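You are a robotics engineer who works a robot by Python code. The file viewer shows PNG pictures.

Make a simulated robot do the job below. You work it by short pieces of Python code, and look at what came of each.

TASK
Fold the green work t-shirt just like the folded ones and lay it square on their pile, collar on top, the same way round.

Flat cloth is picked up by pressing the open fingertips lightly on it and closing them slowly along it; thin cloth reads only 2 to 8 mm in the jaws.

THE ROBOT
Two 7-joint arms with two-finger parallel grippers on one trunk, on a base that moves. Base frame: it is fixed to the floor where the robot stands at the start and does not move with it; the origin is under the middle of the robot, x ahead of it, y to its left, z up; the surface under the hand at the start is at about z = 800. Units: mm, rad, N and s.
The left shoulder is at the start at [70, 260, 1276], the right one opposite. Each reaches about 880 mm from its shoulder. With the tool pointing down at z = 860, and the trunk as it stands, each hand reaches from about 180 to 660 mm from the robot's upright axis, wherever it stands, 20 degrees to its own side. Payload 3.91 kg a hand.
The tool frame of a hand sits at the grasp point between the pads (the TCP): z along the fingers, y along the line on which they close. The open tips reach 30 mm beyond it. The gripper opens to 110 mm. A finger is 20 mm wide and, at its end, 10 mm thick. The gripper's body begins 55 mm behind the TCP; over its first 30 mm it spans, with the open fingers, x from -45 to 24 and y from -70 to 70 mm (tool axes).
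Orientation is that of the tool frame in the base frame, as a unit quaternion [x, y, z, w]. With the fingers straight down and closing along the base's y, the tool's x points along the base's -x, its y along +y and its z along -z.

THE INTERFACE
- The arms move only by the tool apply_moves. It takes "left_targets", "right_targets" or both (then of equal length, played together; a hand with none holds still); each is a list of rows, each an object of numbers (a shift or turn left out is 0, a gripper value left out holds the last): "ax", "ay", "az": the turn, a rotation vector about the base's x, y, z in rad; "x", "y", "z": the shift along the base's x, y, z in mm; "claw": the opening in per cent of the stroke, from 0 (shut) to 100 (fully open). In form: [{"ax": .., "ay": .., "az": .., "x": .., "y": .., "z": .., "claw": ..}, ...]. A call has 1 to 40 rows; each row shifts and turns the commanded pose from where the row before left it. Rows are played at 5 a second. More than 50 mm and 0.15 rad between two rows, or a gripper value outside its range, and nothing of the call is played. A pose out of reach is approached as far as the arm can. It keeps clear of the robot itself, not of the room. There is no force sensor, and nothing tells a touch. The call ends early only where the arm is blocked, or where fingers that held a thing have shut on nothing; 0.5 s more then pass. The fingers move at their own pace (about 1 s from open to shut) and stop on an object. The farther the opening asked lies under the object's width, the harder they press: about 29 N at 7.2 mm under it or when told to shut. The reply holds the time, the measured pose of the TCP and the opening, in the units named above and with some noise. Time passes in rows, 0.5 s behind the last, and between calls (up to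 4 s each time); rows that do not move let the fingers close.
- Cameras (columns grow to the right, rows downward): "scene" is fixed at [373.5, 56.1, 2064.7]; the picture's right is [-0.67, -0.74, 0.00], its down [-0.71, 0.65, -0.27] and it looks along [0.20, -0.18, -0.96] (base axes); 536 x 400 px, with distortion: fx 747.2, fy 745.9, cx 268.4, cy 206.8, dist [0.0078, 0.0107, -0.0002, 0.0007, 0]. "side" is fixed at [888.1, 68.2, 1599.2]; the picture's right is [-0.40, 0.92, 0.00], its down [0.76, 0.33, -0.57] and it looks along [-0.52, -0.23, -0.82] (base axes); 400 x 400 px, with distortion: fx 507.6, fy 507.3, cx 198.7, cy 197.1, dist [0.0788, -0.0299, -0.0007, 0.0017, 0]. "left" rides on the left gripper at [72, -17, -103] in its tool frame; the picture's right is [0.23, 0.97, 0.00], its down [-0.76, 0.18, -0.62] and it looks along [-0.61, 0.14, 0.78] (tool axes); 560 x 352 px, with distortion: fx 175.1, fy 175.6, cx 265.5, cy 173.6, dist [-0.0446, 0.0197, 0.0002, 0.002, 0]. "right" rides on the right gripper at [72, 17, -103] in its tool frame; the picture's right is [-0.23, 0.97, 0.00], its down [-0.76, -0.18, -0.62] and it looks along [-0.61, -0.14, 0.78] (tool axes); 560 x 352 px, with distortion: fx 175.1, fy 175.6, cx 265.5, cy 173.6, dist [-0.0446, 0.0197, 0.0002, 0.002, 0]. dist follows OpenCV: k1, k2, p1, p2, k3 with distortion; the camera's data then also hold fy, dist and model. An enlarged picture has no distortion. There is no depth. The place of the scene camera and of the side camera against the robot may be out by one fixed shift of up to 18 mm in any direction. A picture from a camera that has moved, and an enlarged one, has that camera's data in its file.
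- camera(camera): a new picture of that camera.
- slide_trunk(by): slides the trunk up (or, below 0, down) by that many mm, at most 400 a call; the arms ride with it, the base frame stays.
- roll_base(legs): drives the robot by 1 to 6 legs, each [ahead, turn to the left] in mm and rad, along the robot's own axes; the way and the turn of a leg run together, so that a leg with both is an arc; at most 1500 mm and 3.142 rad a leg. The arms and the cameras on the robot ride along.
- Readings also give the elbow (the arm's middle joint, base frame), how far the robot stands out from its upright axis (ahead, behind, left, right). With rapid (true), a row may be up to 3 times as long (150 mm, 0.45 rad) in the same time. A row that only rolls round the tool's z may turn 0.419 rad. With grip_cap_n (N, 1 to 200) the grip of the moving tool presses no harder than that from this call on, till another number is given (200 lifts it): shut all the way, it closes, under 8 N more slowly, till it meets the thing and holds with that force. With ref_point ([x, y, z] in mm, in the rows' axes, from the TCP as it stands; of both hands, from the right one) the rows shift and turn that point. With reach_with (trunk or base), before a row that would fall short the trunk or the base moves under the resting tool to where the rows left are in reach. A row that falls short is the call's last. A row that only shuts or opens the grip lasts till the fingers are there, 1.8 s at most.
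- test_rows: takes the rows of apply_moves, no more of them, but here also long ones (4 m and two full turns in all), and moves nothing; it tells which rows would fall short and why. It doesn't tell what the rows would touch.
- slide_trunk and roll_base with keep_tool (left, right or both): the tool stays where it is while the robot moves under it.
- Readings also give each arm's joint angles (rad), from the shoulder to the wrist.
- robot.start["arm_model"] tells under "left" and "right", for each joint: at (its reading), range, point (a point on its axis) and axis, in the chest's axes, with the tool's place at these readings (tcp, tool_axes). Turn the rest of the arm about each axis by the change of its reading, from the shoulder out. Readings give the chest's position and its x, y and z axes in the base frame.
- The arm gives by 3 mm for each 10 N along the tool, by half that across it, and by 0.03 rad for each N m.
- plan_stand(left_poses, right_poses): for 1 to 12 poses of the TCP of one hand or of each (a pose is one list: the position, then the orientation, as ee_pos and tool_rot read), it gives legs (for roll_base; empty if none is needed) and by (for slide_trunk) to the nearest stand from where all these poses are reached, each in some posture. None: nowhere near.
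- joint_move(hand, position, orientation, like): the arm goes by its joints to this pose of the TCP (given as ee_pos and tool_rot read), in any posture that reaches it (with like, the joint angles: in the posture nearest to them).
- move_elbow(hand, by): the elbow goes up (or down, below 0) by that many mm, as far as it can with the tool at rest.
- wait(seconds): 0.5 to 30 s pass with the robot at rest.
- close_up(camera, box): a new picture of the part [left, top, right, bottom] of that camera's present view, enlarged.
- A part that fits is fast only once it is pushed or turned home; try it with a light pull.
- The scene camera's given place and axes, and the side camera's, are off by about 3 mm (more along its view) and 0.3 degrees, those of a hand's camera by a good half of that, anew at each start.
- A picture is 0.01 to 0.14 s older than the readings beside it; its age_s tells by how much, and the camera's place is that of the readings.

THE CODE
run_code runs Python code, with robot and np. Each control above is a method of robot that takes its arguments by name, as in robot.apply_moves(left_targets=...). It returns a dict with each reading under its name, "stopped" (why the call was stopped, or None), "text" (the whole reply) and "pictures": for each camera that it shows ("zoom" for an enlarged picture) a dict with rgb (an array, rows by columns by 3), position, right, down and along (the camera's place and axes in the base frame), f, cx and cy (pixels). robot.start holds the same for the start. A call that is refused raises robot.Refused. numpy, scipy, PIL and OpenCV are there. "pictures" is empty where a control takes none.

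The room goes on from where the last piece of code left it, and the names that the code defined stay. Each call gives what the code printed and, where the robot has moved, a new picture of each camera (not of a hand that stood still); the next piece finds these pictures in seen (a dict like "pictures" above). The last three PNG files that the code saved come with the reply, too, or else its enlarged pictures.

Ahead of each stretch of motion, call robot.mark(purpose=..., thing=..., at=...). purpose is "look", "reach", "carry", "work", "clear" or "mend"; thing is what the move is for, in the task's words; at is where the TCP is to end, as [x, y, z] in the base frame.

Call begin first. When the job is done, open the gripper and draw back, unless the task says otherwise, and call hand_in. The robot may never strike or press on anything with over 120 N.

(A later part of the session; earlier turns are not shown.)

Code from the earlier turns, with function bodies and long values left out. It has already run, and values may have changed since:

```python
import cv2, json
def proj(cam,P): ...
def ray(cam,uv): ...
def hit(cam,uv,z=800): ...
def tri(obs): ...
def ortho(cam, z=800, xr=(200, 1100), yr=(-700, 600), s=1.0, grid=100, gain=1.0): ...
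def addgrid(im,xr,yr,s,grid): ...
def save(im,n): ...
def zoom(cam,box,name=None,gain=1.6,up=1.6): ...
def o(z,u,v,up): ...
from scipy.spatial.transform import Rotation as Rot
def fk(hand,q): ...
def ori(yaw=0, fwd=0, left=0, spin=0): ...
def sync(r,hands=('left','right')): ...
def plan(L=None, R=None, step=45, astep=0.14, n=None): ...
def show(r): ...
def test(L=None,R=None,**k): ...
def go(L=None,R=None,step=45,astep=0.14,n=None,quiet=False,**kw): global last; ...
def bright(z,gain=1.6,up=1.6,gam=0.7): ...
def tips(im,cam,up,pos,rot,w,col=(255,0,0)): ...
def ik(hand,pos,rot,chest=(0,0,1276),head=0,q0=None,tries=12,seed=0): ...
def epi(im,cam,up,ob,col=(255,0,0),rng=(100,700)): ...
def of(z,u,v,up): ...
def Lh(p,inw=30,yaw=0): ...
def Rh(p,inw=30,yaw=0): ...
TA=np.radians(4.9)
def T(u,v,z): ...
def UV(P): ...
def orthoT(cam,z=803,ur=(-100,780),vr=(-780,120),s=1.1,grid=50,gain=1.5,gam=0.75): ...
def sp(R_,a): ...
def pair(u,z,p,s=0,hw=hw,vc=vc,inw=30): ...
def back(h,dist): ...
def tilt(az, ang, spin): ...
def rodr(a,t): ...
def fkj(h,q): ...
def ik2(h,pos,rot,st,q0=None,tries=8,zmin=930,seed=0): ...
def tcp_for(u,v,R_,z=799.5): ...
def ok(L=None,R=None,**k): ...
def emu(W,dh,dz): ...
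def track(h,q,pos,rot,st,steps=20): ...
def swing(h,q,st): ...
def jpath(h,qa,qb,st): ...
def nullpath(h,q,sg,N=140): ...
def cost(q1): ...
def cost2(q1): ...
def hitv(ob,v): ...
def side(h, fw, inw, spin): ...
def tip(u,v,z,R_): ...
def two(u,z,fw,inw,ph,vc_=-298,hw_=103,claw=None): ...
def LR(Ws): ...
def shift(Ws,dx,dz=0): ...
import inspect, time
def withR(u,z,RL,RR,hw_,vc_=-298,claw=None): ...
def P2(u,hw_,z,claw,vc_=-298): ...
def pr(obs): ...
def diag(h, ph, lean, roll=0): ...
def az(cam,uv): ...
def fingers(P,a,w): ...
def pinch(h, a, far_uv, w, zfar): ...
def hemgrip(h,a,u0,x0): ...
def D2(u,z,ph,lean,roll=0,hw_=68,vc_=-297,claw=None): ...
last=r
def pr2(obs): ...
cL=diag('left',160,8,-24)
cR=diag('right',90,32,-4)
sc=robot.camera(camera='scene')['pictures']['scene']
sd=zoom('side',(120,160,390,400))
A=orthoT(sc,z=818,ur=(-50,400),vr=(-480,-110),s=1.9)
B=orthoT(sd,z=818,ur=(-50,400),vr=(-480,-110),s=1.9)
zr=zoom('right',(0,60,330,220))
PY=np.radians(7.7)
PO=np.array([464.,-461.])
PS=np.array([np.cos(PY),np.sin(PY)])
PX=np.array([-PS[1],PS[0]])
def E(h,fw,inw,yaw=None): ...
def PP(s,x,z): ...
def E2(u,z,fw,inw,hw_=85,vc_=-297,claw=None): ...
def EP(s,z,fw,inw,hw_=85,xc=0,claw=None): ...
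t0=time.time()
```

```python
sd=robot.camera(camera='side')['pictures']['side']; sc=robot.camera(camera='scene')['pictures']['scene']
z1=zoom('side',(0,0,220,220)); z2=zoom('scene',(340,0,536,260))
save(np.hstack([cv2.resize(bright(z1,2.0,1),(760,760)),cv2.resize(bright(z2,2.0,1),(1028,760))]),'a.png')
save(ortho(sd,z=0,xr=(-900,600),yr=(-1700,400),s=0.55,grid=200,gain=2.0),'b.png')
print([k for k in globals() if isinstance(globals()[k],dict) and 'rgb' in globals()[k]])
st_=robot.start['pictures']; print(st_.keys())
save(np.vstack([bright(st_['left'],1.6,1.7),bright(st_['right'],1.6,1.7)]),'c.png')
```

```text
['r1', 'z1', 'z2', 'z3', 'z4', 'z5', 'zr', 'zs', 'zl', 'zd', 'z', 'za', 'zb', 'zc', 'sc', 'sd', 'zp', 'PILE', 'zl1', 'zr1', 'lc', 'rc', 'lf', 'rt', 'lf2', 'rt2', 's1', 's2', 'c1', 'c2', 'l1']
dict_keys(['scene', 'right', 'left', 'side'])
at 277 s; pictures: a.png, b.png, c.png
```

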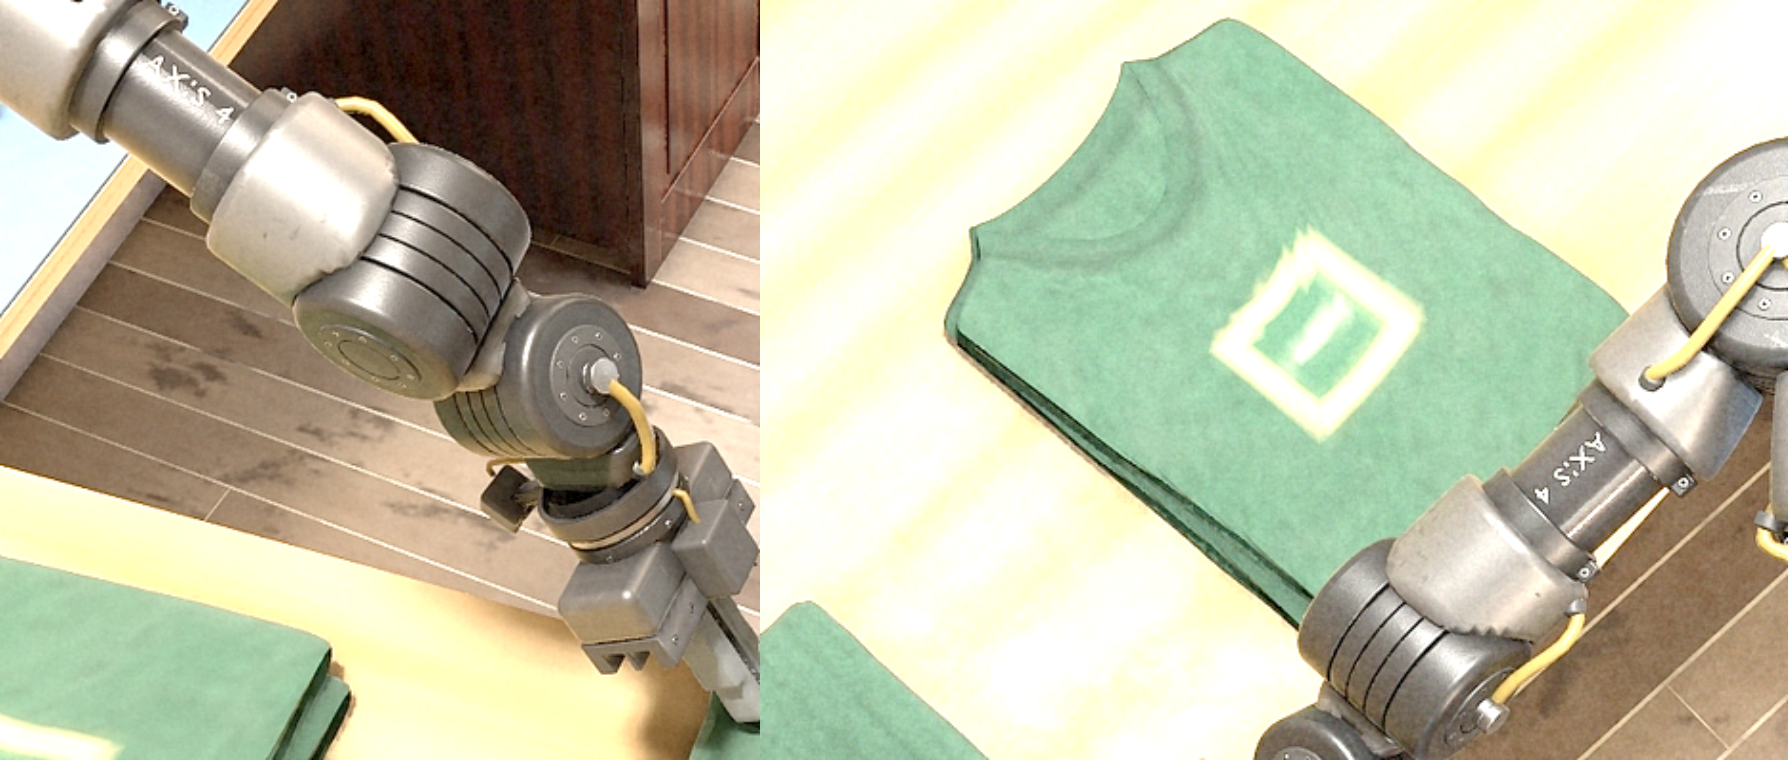

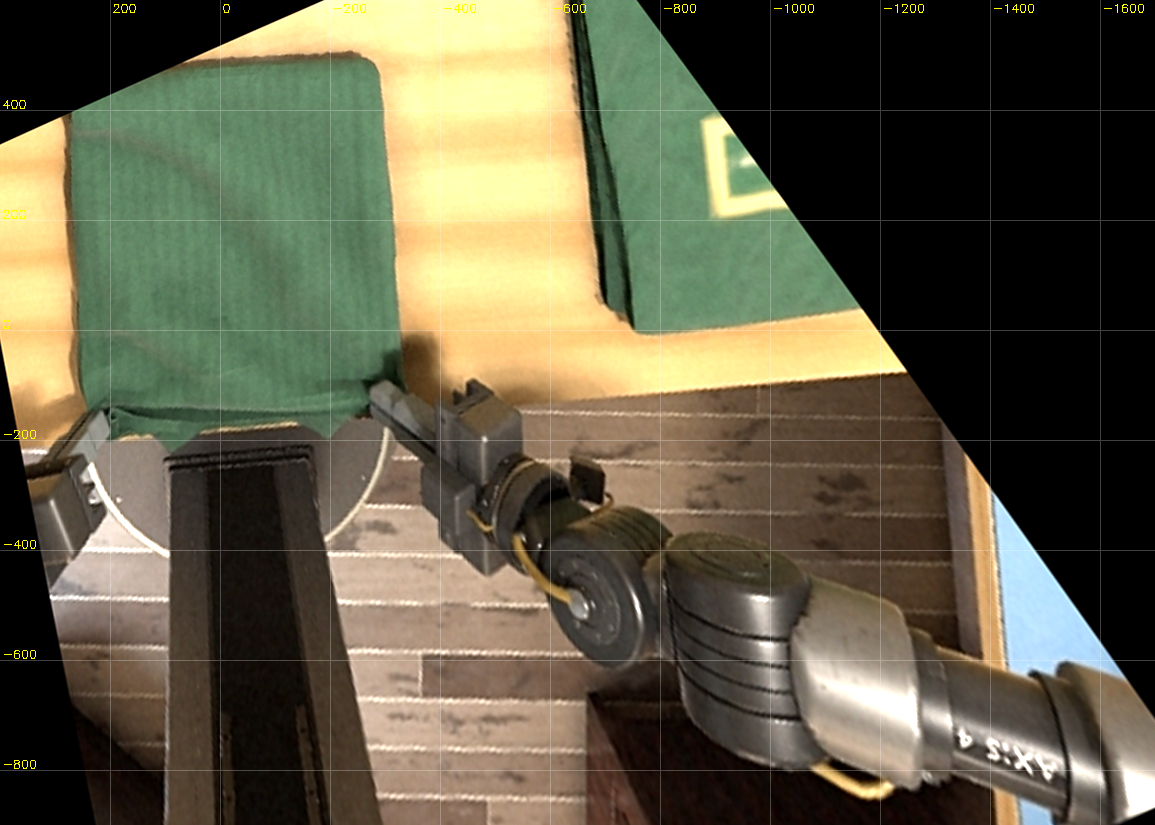

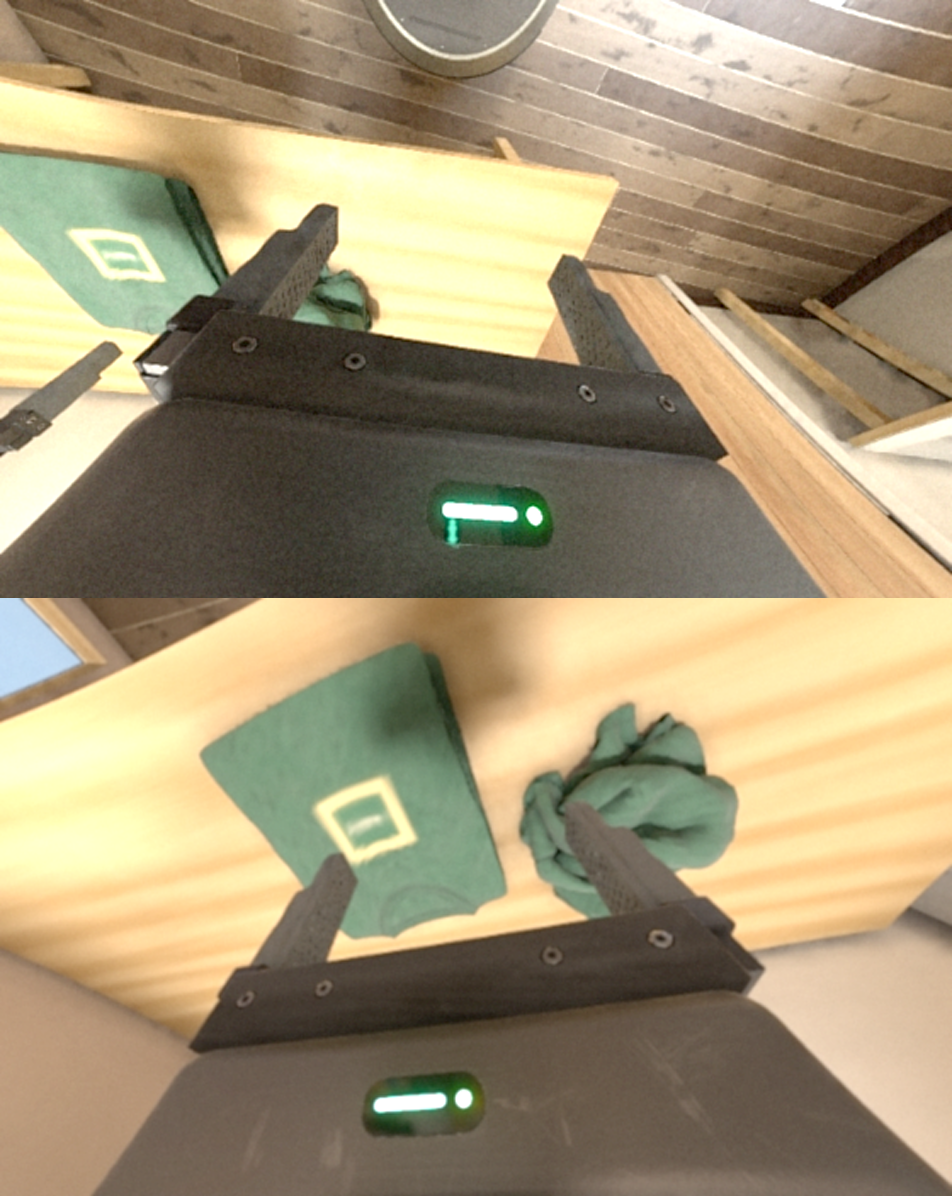

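```python
r0=st_['right']
def planeof(obs):
    (o1,d1),(o2,d2)=ray(*obs[0]),ray(*obs[1]); n=np.cross(d1,d2); return o1,n/np.linalg.norm(n)
H_,W_=z1['rgb'].shape[:2]; f=W_/760
o1,n=planeof([(z1,(0*f,358*f)),(z1,(130*f,195*f))])   # outer edge of the wooden frame
o2,n2=planeof([(z1,(0*f,405*f)),(z1,(165*f,195*f))])  # line under the grey band
for px,(oo,nn) in (((107/1.7,(663-598)/1.7),(o1,n)),((60/1.7,(602-598)/1.7),(o1,n)),((130/1.7,(660-598)/1.7),(o2,n2)),((90/1.7,(612-598)/1.7),(o2,n2))):
    o_,d=ray(r0,px); print(np.round(o_+d*((oo-o_)@nn)/(d@nn)))
rt=robot.camera(camera='right')['pictures']['right']; lf=robot.camera(camera='left')['pictures']['left']
save(np.vstack([bright(lf,1.8,2.0),bright(rt,1.8,2.0)]),'a.png')
save(ortho(sc,z=0,xr=(-400,700),yr=(-1400,200),s=0.6,grid=200,gain=2.2),'b.png')
l0=st_['left']
for p in ((88,75),(502,142)): print('leg foot',np.round(hit(l0,(p[0]/1.7,p[1]/1.7),0)))
```

```text
[ 422. -523.  934.]
[ 362. -625.  818.]
[ 470. -312. 1166.]
[ 469. -312. 1167.]
leg foot [  564. -1168.     0.]
leg foot [436. 275.   0.]
at 277 s; pictures: a.png, b.png
```

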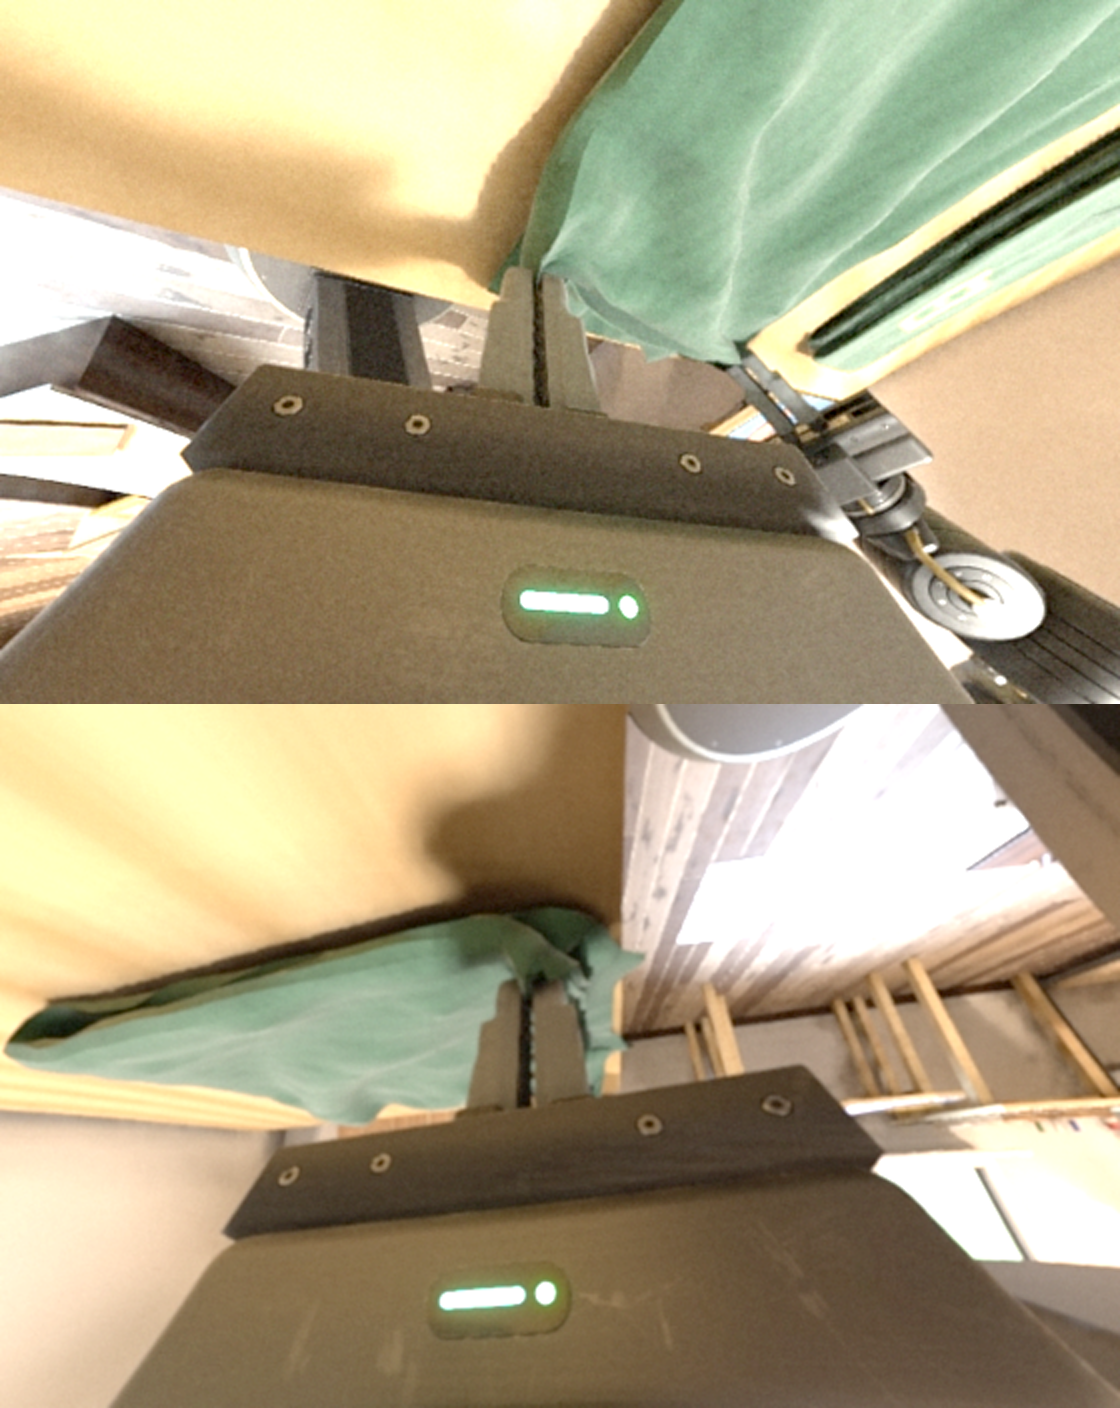

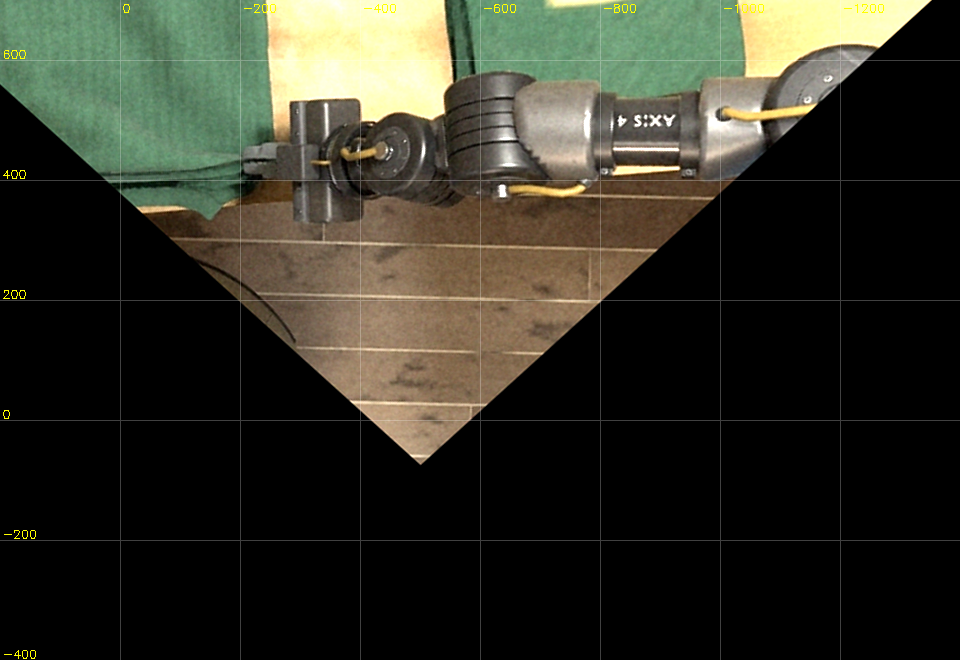

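```python
zq=zoom('left',(320,160,450,250)); save(bright(zq,1.6,2.0),'a.png'); print(zq['rgb'].shape, np.round(zq['position']))
for p in ((360,215),(372,208),(385,200),(400,195),(415,197),(368,220),(380,218)):
    o_,d=ray(lf,p); print(p,'depr',round(np.degrees(np.arcsin(-d[2])),1),'on plane',np.round(o_+d*((o1-o_)@n)/(d@n)))
```

```text
(350, 560, 3) [431. 238. 942.]
(360, 215) depr 9.7 on plane [ 227. -663.  784.]
(372, 208) depr 9.7 on plane [ 289. -656.  787.]
(385, 200) depr 9.8 on plane [ 352. -650.  789.]
(400, 195) depr 8.9 on plane [ 408. -632.  806.]
(415, 197) depr 6.8 on plane [ 441. -599.  843.]
(368, 220) depr 7.6 on plane [ 249. -628.  824.]
(380, 218) depr 6.6 on plane [ 296. -608.  843.]
at 277 s; pictures: a.png
```

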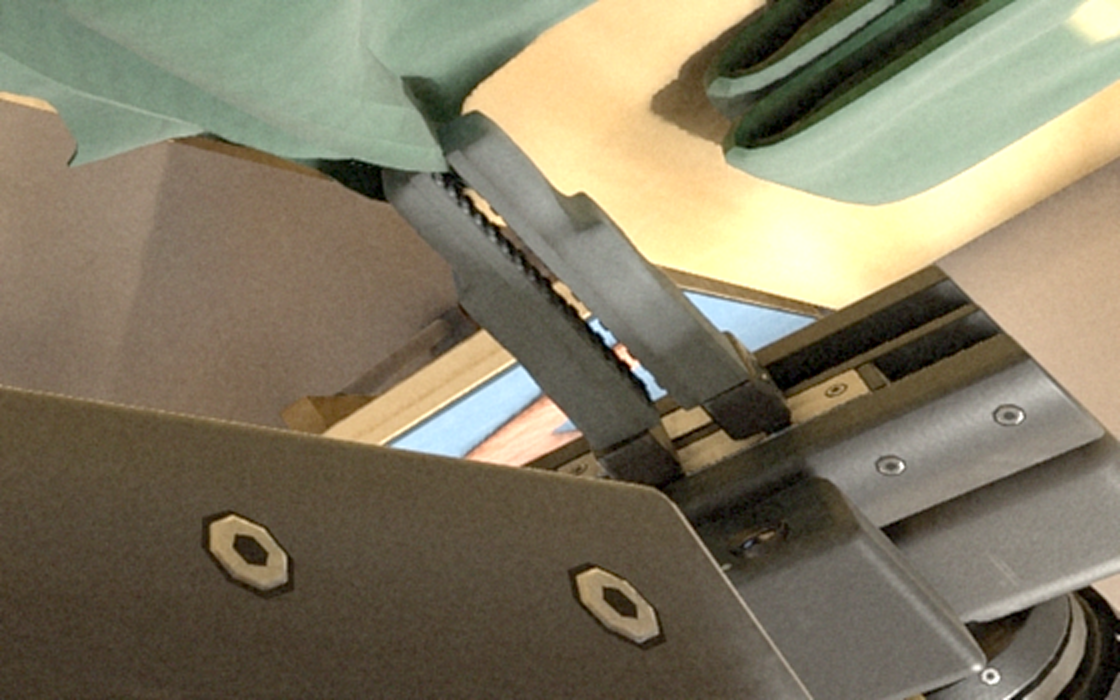

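```python
Lw=[(tip(35,-172,824,cL),cL,0),(tip(34,-167,824,cL),cL,20),(tip(30,-165,850,cL),cL,30)]
Rw=[(tip(35,-416,824,cR),cR,0),(tip(31,-417,824,cR),cR,20),(tip(28,-424,850,cR),cR,30)]
robot.mark(purpose='clear',thing='green work t-shirt (let go of the hem corners)',at=[float(x) for x in Lw[-1][0]])
if ok(L=Lw,R=Rw): r=go(L=Lw,R=Rw,n=[2,3,1],quiet=True)
for cz in (1250,1300,1350):
    out=[]
    for W in (E2(20,825,30,3,95),E2(52,808,30,3,95),E2(85,900,28,5,95),E2(150,1000,25,8,95),E2(235,1100,22,10,95),E2(255,1155,22,10,95)):
        m=ik2('left',W[0][0],W[0][1],(2.7,-16,5,cz),q0=last['left_joint angles'],tries=2,zmin=900); out.append(round(float(m[0]),2))
    print(cz,out)
zs=zoom('side',(190,160,390,300)); save(bright(zs,1.8,2.6),'a.png')
zc=zoom('scene',(200,300,350,400)); save(bright(zc,1.8,2.0),'c.png')
```

```text
1250 [0.03, 0.16, 0.2, 0.31, 0.41, 0.4]
1300 [0.07, 0.16, 0.28, 0.35, 0.42, 0.41]
1350 [0.09, 0.6, 0.28, 0.39, 0.43, 0.42]
at 280 s; pictures: scene, right, left, side, a.png, c.png
```

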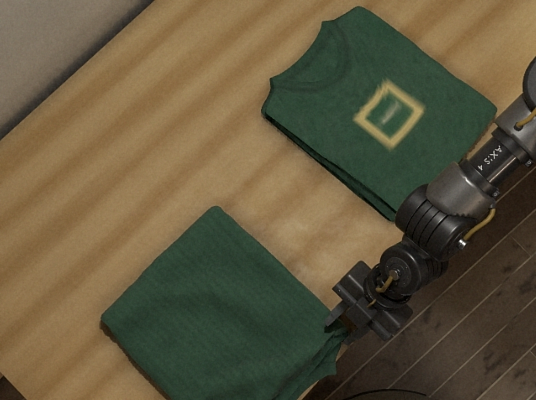

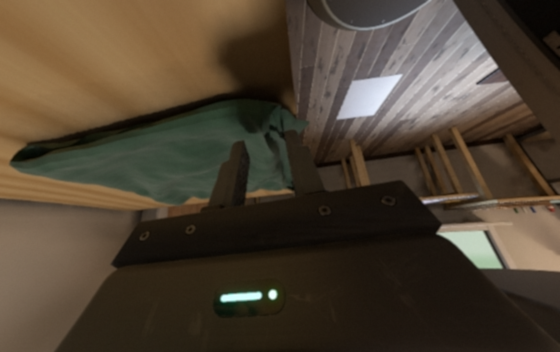

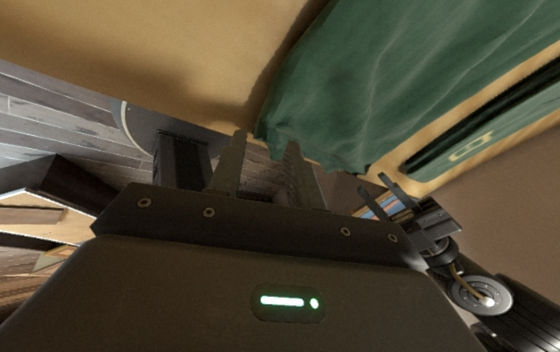

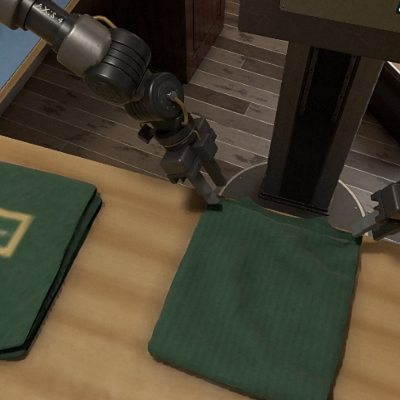

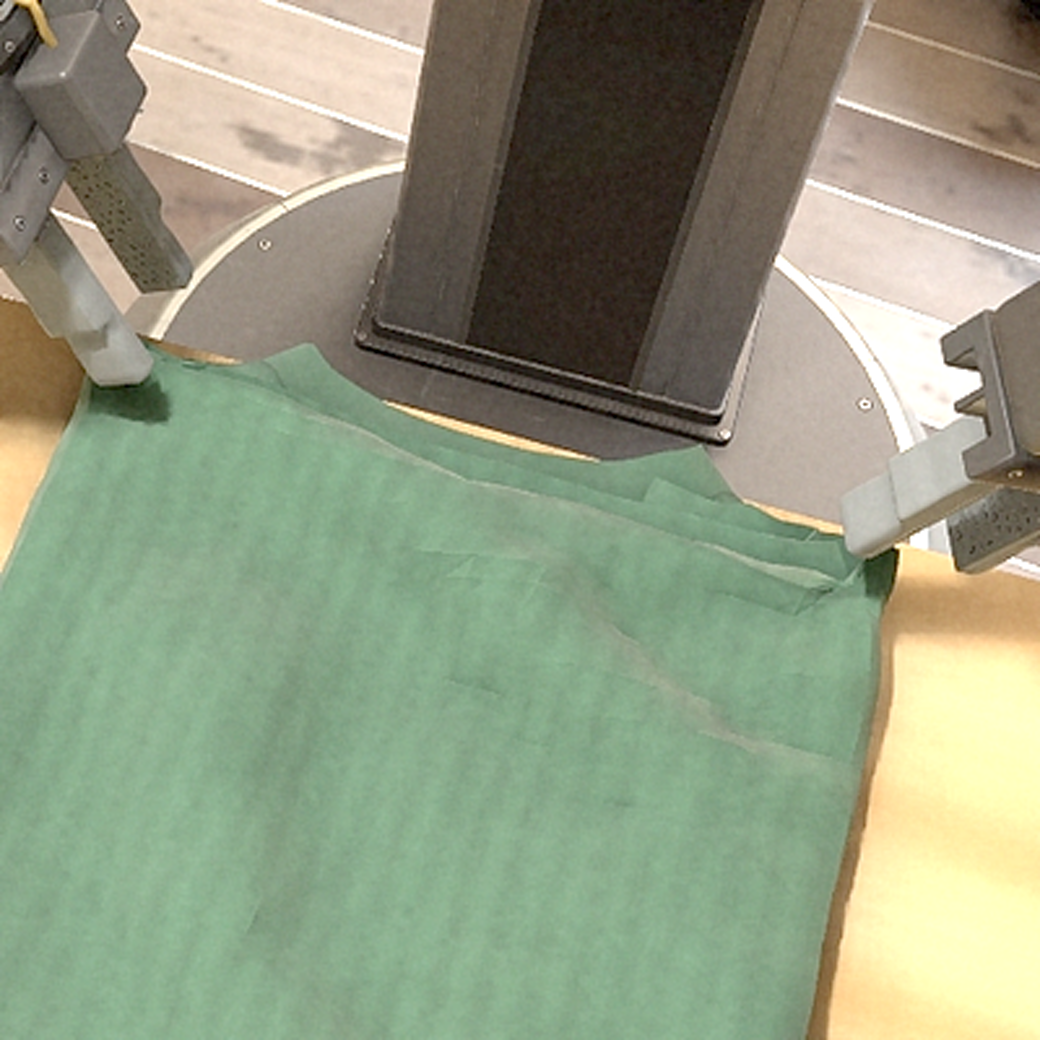

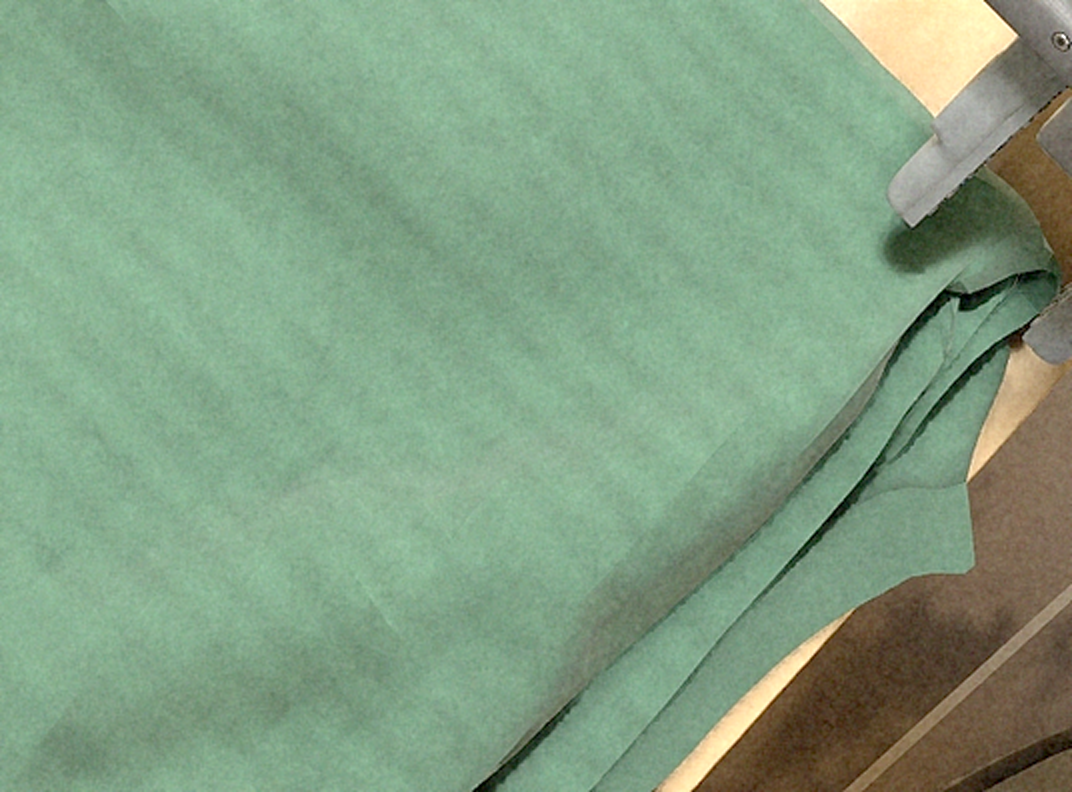

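```python
for bx in (-80,-150):
  for cz in (1186,1290):
    out=[]
    for W in (E2(20,825,30,3,95),E2(52,808,30,3,95),E2(85,900,28,5,95),E2(150,1000,25,8,95),E2(220,1100,22,10,95),E2(235,1155,22,10,95)):
        m=ik2('left',W[0][0],W[0][1],(bx,-16+(bx-2.7)*0.087,5,cz),q0=last['left_joint angles'],tries=1,zmin=900); out.append(round(float(m[0]),2))
    print(bx,cz,out,np.round(m[1],1))
LAY=[EP(15,1150,22,10,95),EP(60,1100,20,10,95),EP(150,1030,10,10,95),EP(235,950,-3,10,95),EP(275,890,-12,10,95),EP(292,856,-18,10,95)]
for st in ((40,-190,-15),(90,-205,-15),(140,-218,-15),(240,-245,-15),(290,-258,-15),(70,-260,-8),(120,-270,-8),(240,-285,-8),(290,-292,-8)):
  for cz in (1290,):
    out=[]
    for W in LAY:
        out.append(tuple(round(float(ik2(h,w[0],w[1],st+(cz,),q0=last[h+'_joint angles'],tries=2,zmin=950)[0]),2) for h,w in zip(('left','right'),W)))
    print(st,cz,out)
```

```text
-80 1186 [0.27, 0.3, 0.37, 0.41, 0.4, 0.38] [ 2.2  0.2 -2.   1.3 -1.1  0.4  1.2]
-80 1290 [0.26, 0.32, 0.36, 0.41, 0.42, 0.41] [ 2.   0.3 -1.9  1.5 -1.1  0.2  1.2]
-150 1186 [0.33, 0.36, 0.39, 0.41, 0.38, 0.38] [ 2.1  0.  -2.2  0.8 -1.1  0.6  0.9]
-150 1290 [0.36, 0.43, 0.41, 0.43, 0.41, 0.39] [ 2.   0.1 -2.   1.  -1.1  0.3  1. ]
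(40, -190, -15) 1290 [(0.21, 0.38), (0.26, 0.42), (0.38, 0.41), (0.31, -0.64), (-0.48, -0.72), (-0.47, -0.83)]
(90, -205, -15) 1290 [(0.18, 0.26), (0.23, 0.4), (0.39, 0.42), (0.4, 0.01), (0.26, -0.65), (-0.36, -0.75)]
(140, -218, -15) 1290 [(0.13, 0.07), (0.17, 0.22), (0.39, 0.42), (0.42, 0.37), (0.42, -0.55), (0.32, -0.69)]
(240, -245, -15) 1290 [(-0.21, -0.48), (-0.14, -0.28), (0.26, 0.29), (0.43, 0.4), (0.45, 0.35), (0.45, 0.03)]
(290, -258, -15) 1290 [(-0.36, -0.72), (-0.28, -0.59), (0.08, 0.09), (0.43, 0.41), (0.45, 0.38), (0.46, 0.34)]
(70, -260, -8) 1290 [(0.23, 0.15), (0.28, 0.32), (0.4, 0.41), (0.38, 0.25), (-0.13, -0.71), (-0.5, -0.7)]
(120, -270, -8) 1290 [(0.19, -0.07), (0.23, 0.13), (0.4, 0.41), (0.41, 0.37), (0.33, -0.35), (-0.05, -0.63)]
(240, -285, -8) 1290 [(-0.17, -0.71), (-0.08, -0.54), (0.25, 0.14), (0.43, 0.41), (0.44, 0.37), (0.44, 0.33)]
(290, -292, -8) 1290 [(-0.32, -0.9), (-0.22, -0.83), (0.12, -0.08), (0.43, 0.41), (0.45, 0.39), (0.45, 0.36)]
at 280 s; pictures: none, as the robot has not moved
```

```python
eL=E('left',30,3); eR=E('right',30,3)
def pinchN(h,a,uv,w,zlow):
    # near finger: middle of its pad edge over uv, its lowest corner at zlow
    s=-1 if h=='left' else 1
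    c=np.array([a.apply([x,s*(w/2+b),30]) for x in(-10,10) for b in(0,10)])
    P=T(uv[0],uv[1],0)-a.apply([0,s*w/2,30]); P[2]=zlow-c[:,2].min(); return P
def endgrip(h,a,v):
    P0=pinchN(h,a,(-2,v),66,800.3); P1=pinchN(h,a,(50,v),7,799.3)
    print(h,fingers(P0,a,66),fingers(P1,a,7))
    return [(P0+[-6,0,32],a,60),(P0,a,60),(P1,a,6),(None,None,0)]
GL=endgrip('left',eL,-299+94); GR=endgrip('right',eR,-299-94)
robot.mark(purpose='reach',thing='green work t-shirt (folded, by its shoulders)',at=[float(x) for x in GL[2][0]])
r=robot.roll_base(legs=[[-85,0]]); last=r; sync(r); show(r)
if ok(L=GL,R=GR):
    r=go(L=GL[:2],R=GR[:2],n=[0,3])
    zl=zoom('left',(170,40,370,180)); zr=zoom('right',(170,40,370,180))
    save(bright(zl,2.0,1.9),'b.png'); save(bright(zr,2.2,1.9),'c.png')
    zs=zoom('side',(180,140,390,300)); save(bright(zs,1.8,2.6),'a.png')
```

```text
left [([-1.7, -195.0], np.float64(800.3)), ([55.4, -195.0], np.float64(838.3))] [([50.3, -195.0], np.float64(799.3)), ([56.3, -195.0], np.float64(807.8))]
right [([55.4, -403.0], np.float64(838.3)), ([-1.7, -403.0], np.float64(800.3))] [([56.3, -403.0], np.float64(807.8)), ([50.3, -403.0], np.float64(799.3))]
left [283.7 149.2 876.2] err [0. 0. 0.] aerr 0.000 w 33.2 q [1.747, 0.632, -2.173, 2.323, -0.651, -0.232, 0.307] elb [266.0, 470.0, 1226.0]
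right [ 305.1 -137.6  875. ] err [0. 0. 0.] aerr 0.000 w 32.7 q [1.672, 0.752, -2.157, 2.349, -0.548, -0.286, 1.353] elb [322.0, -492.0, 1200.0]
t 281.3 stopped None base [-79.2, -25.7, 0.08] chest z 1187.6
left [352.8 104.  848.1] err [-0.1 -0.3 -0.1] aerr 0.003 w 66.1 q [1.759, -0.026, -2.281, 2.21, -1.134, -0.707, 2.19] elb [341.9, 239.0, 1238.0]
right [368.8 -86.8 848.7] err [-0.5 -0.7  0.5] aerr 0.006 w 65.5 q [1.742, 0.023, -2.26, 2.227, -1.152, -0.731, 2.157] elb [383.0, -231.0, 1232.0]
t 284.8 stopped None base [-79.2, -25.7, 0.08] chest z 1187.6
at 285 s; pictures: scene, right, left, side, b.png, c.png, a.png
```

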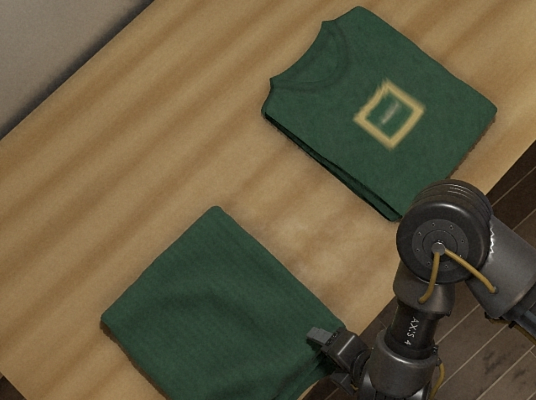

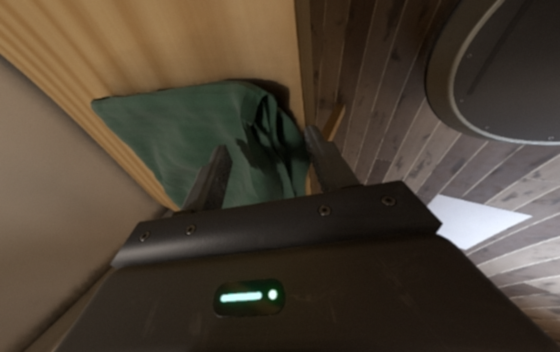

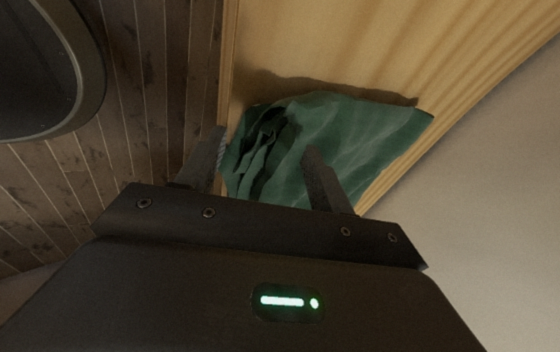

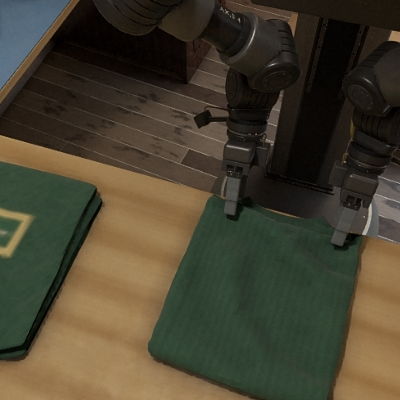

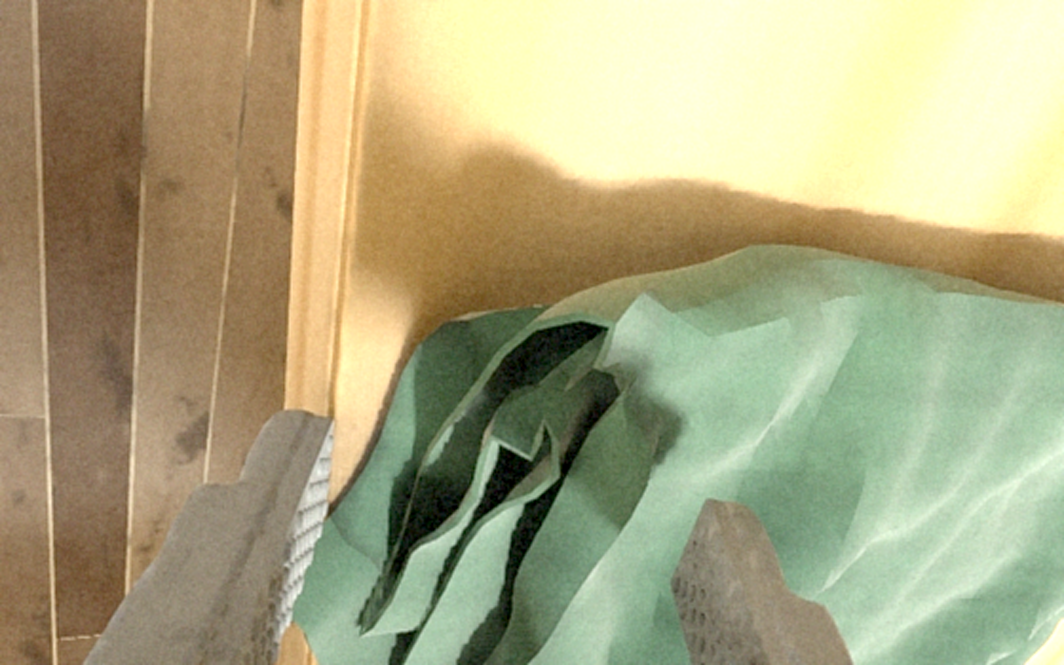

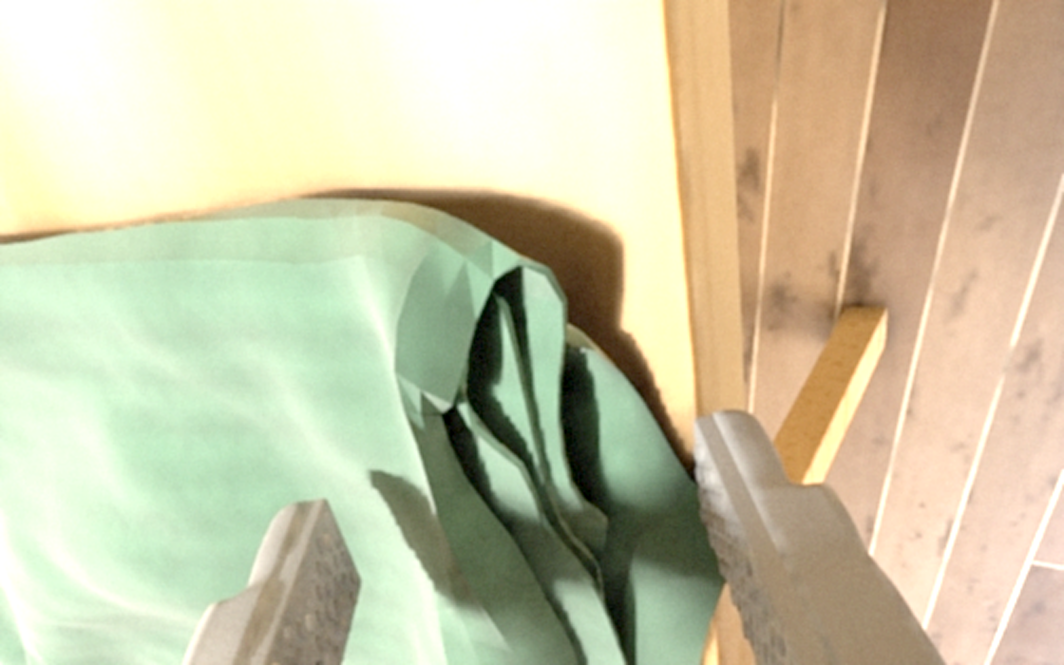

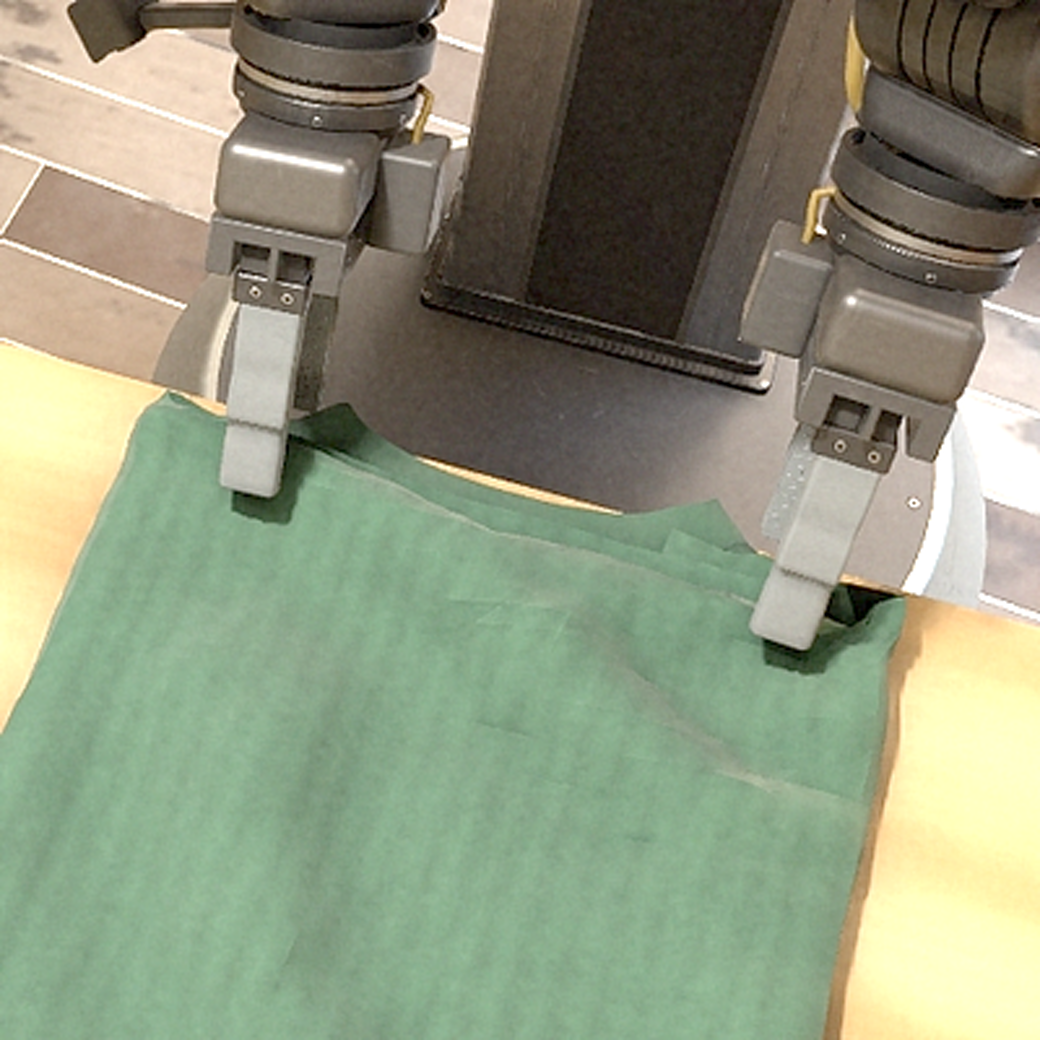

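```python
def sweep(h,a,v):
    return [(pinchN(h,a,(11,v),57,799.8),a,52),(pinchN(h,a,(54,v),8,799.0),a,7),(None,None,0)]
SL=sweep('left',eL,-205); SR=sweep('right',eR,-393)
r=go(L=SL,R=SR,n=[2,7,2])
zl=zoom('left',(170,40,370,180)); zr=zoom('right',(170,40,370,180))
save(bright(zl,2.0,1.9),'b.png'); save(bright(zr,2.2,1.9),'c.png')
zs=zoom('side',(180,140,390,300)); save(bright(zs,1.8,2.6),'a.png')
```

```text
left [381.7 106.8 835.5] err [-2.  -0.1  3.1] aerr 0.004 w 6.8 q [1.684, 0.075, -2.22, 2.087, -1.103, -0.702, 1.967] elb [343.0, 276.0, 1213.0]
right [398.3 -83.9 835.6] err [-1.7 -0.4  3.2] aerr 0.009 w 5.5 q [1.681, 0.103, -2.222, 2.101, -1.101, -0.726, 1.946] elb [388.0, -260.0, 1211.0]
t 292.5 stopped None base [-79.2, -25.7, 0.08] chest z 1188.7
at 293 s; pictures: scene, right, left, side, b.png, c.png, a.png
```

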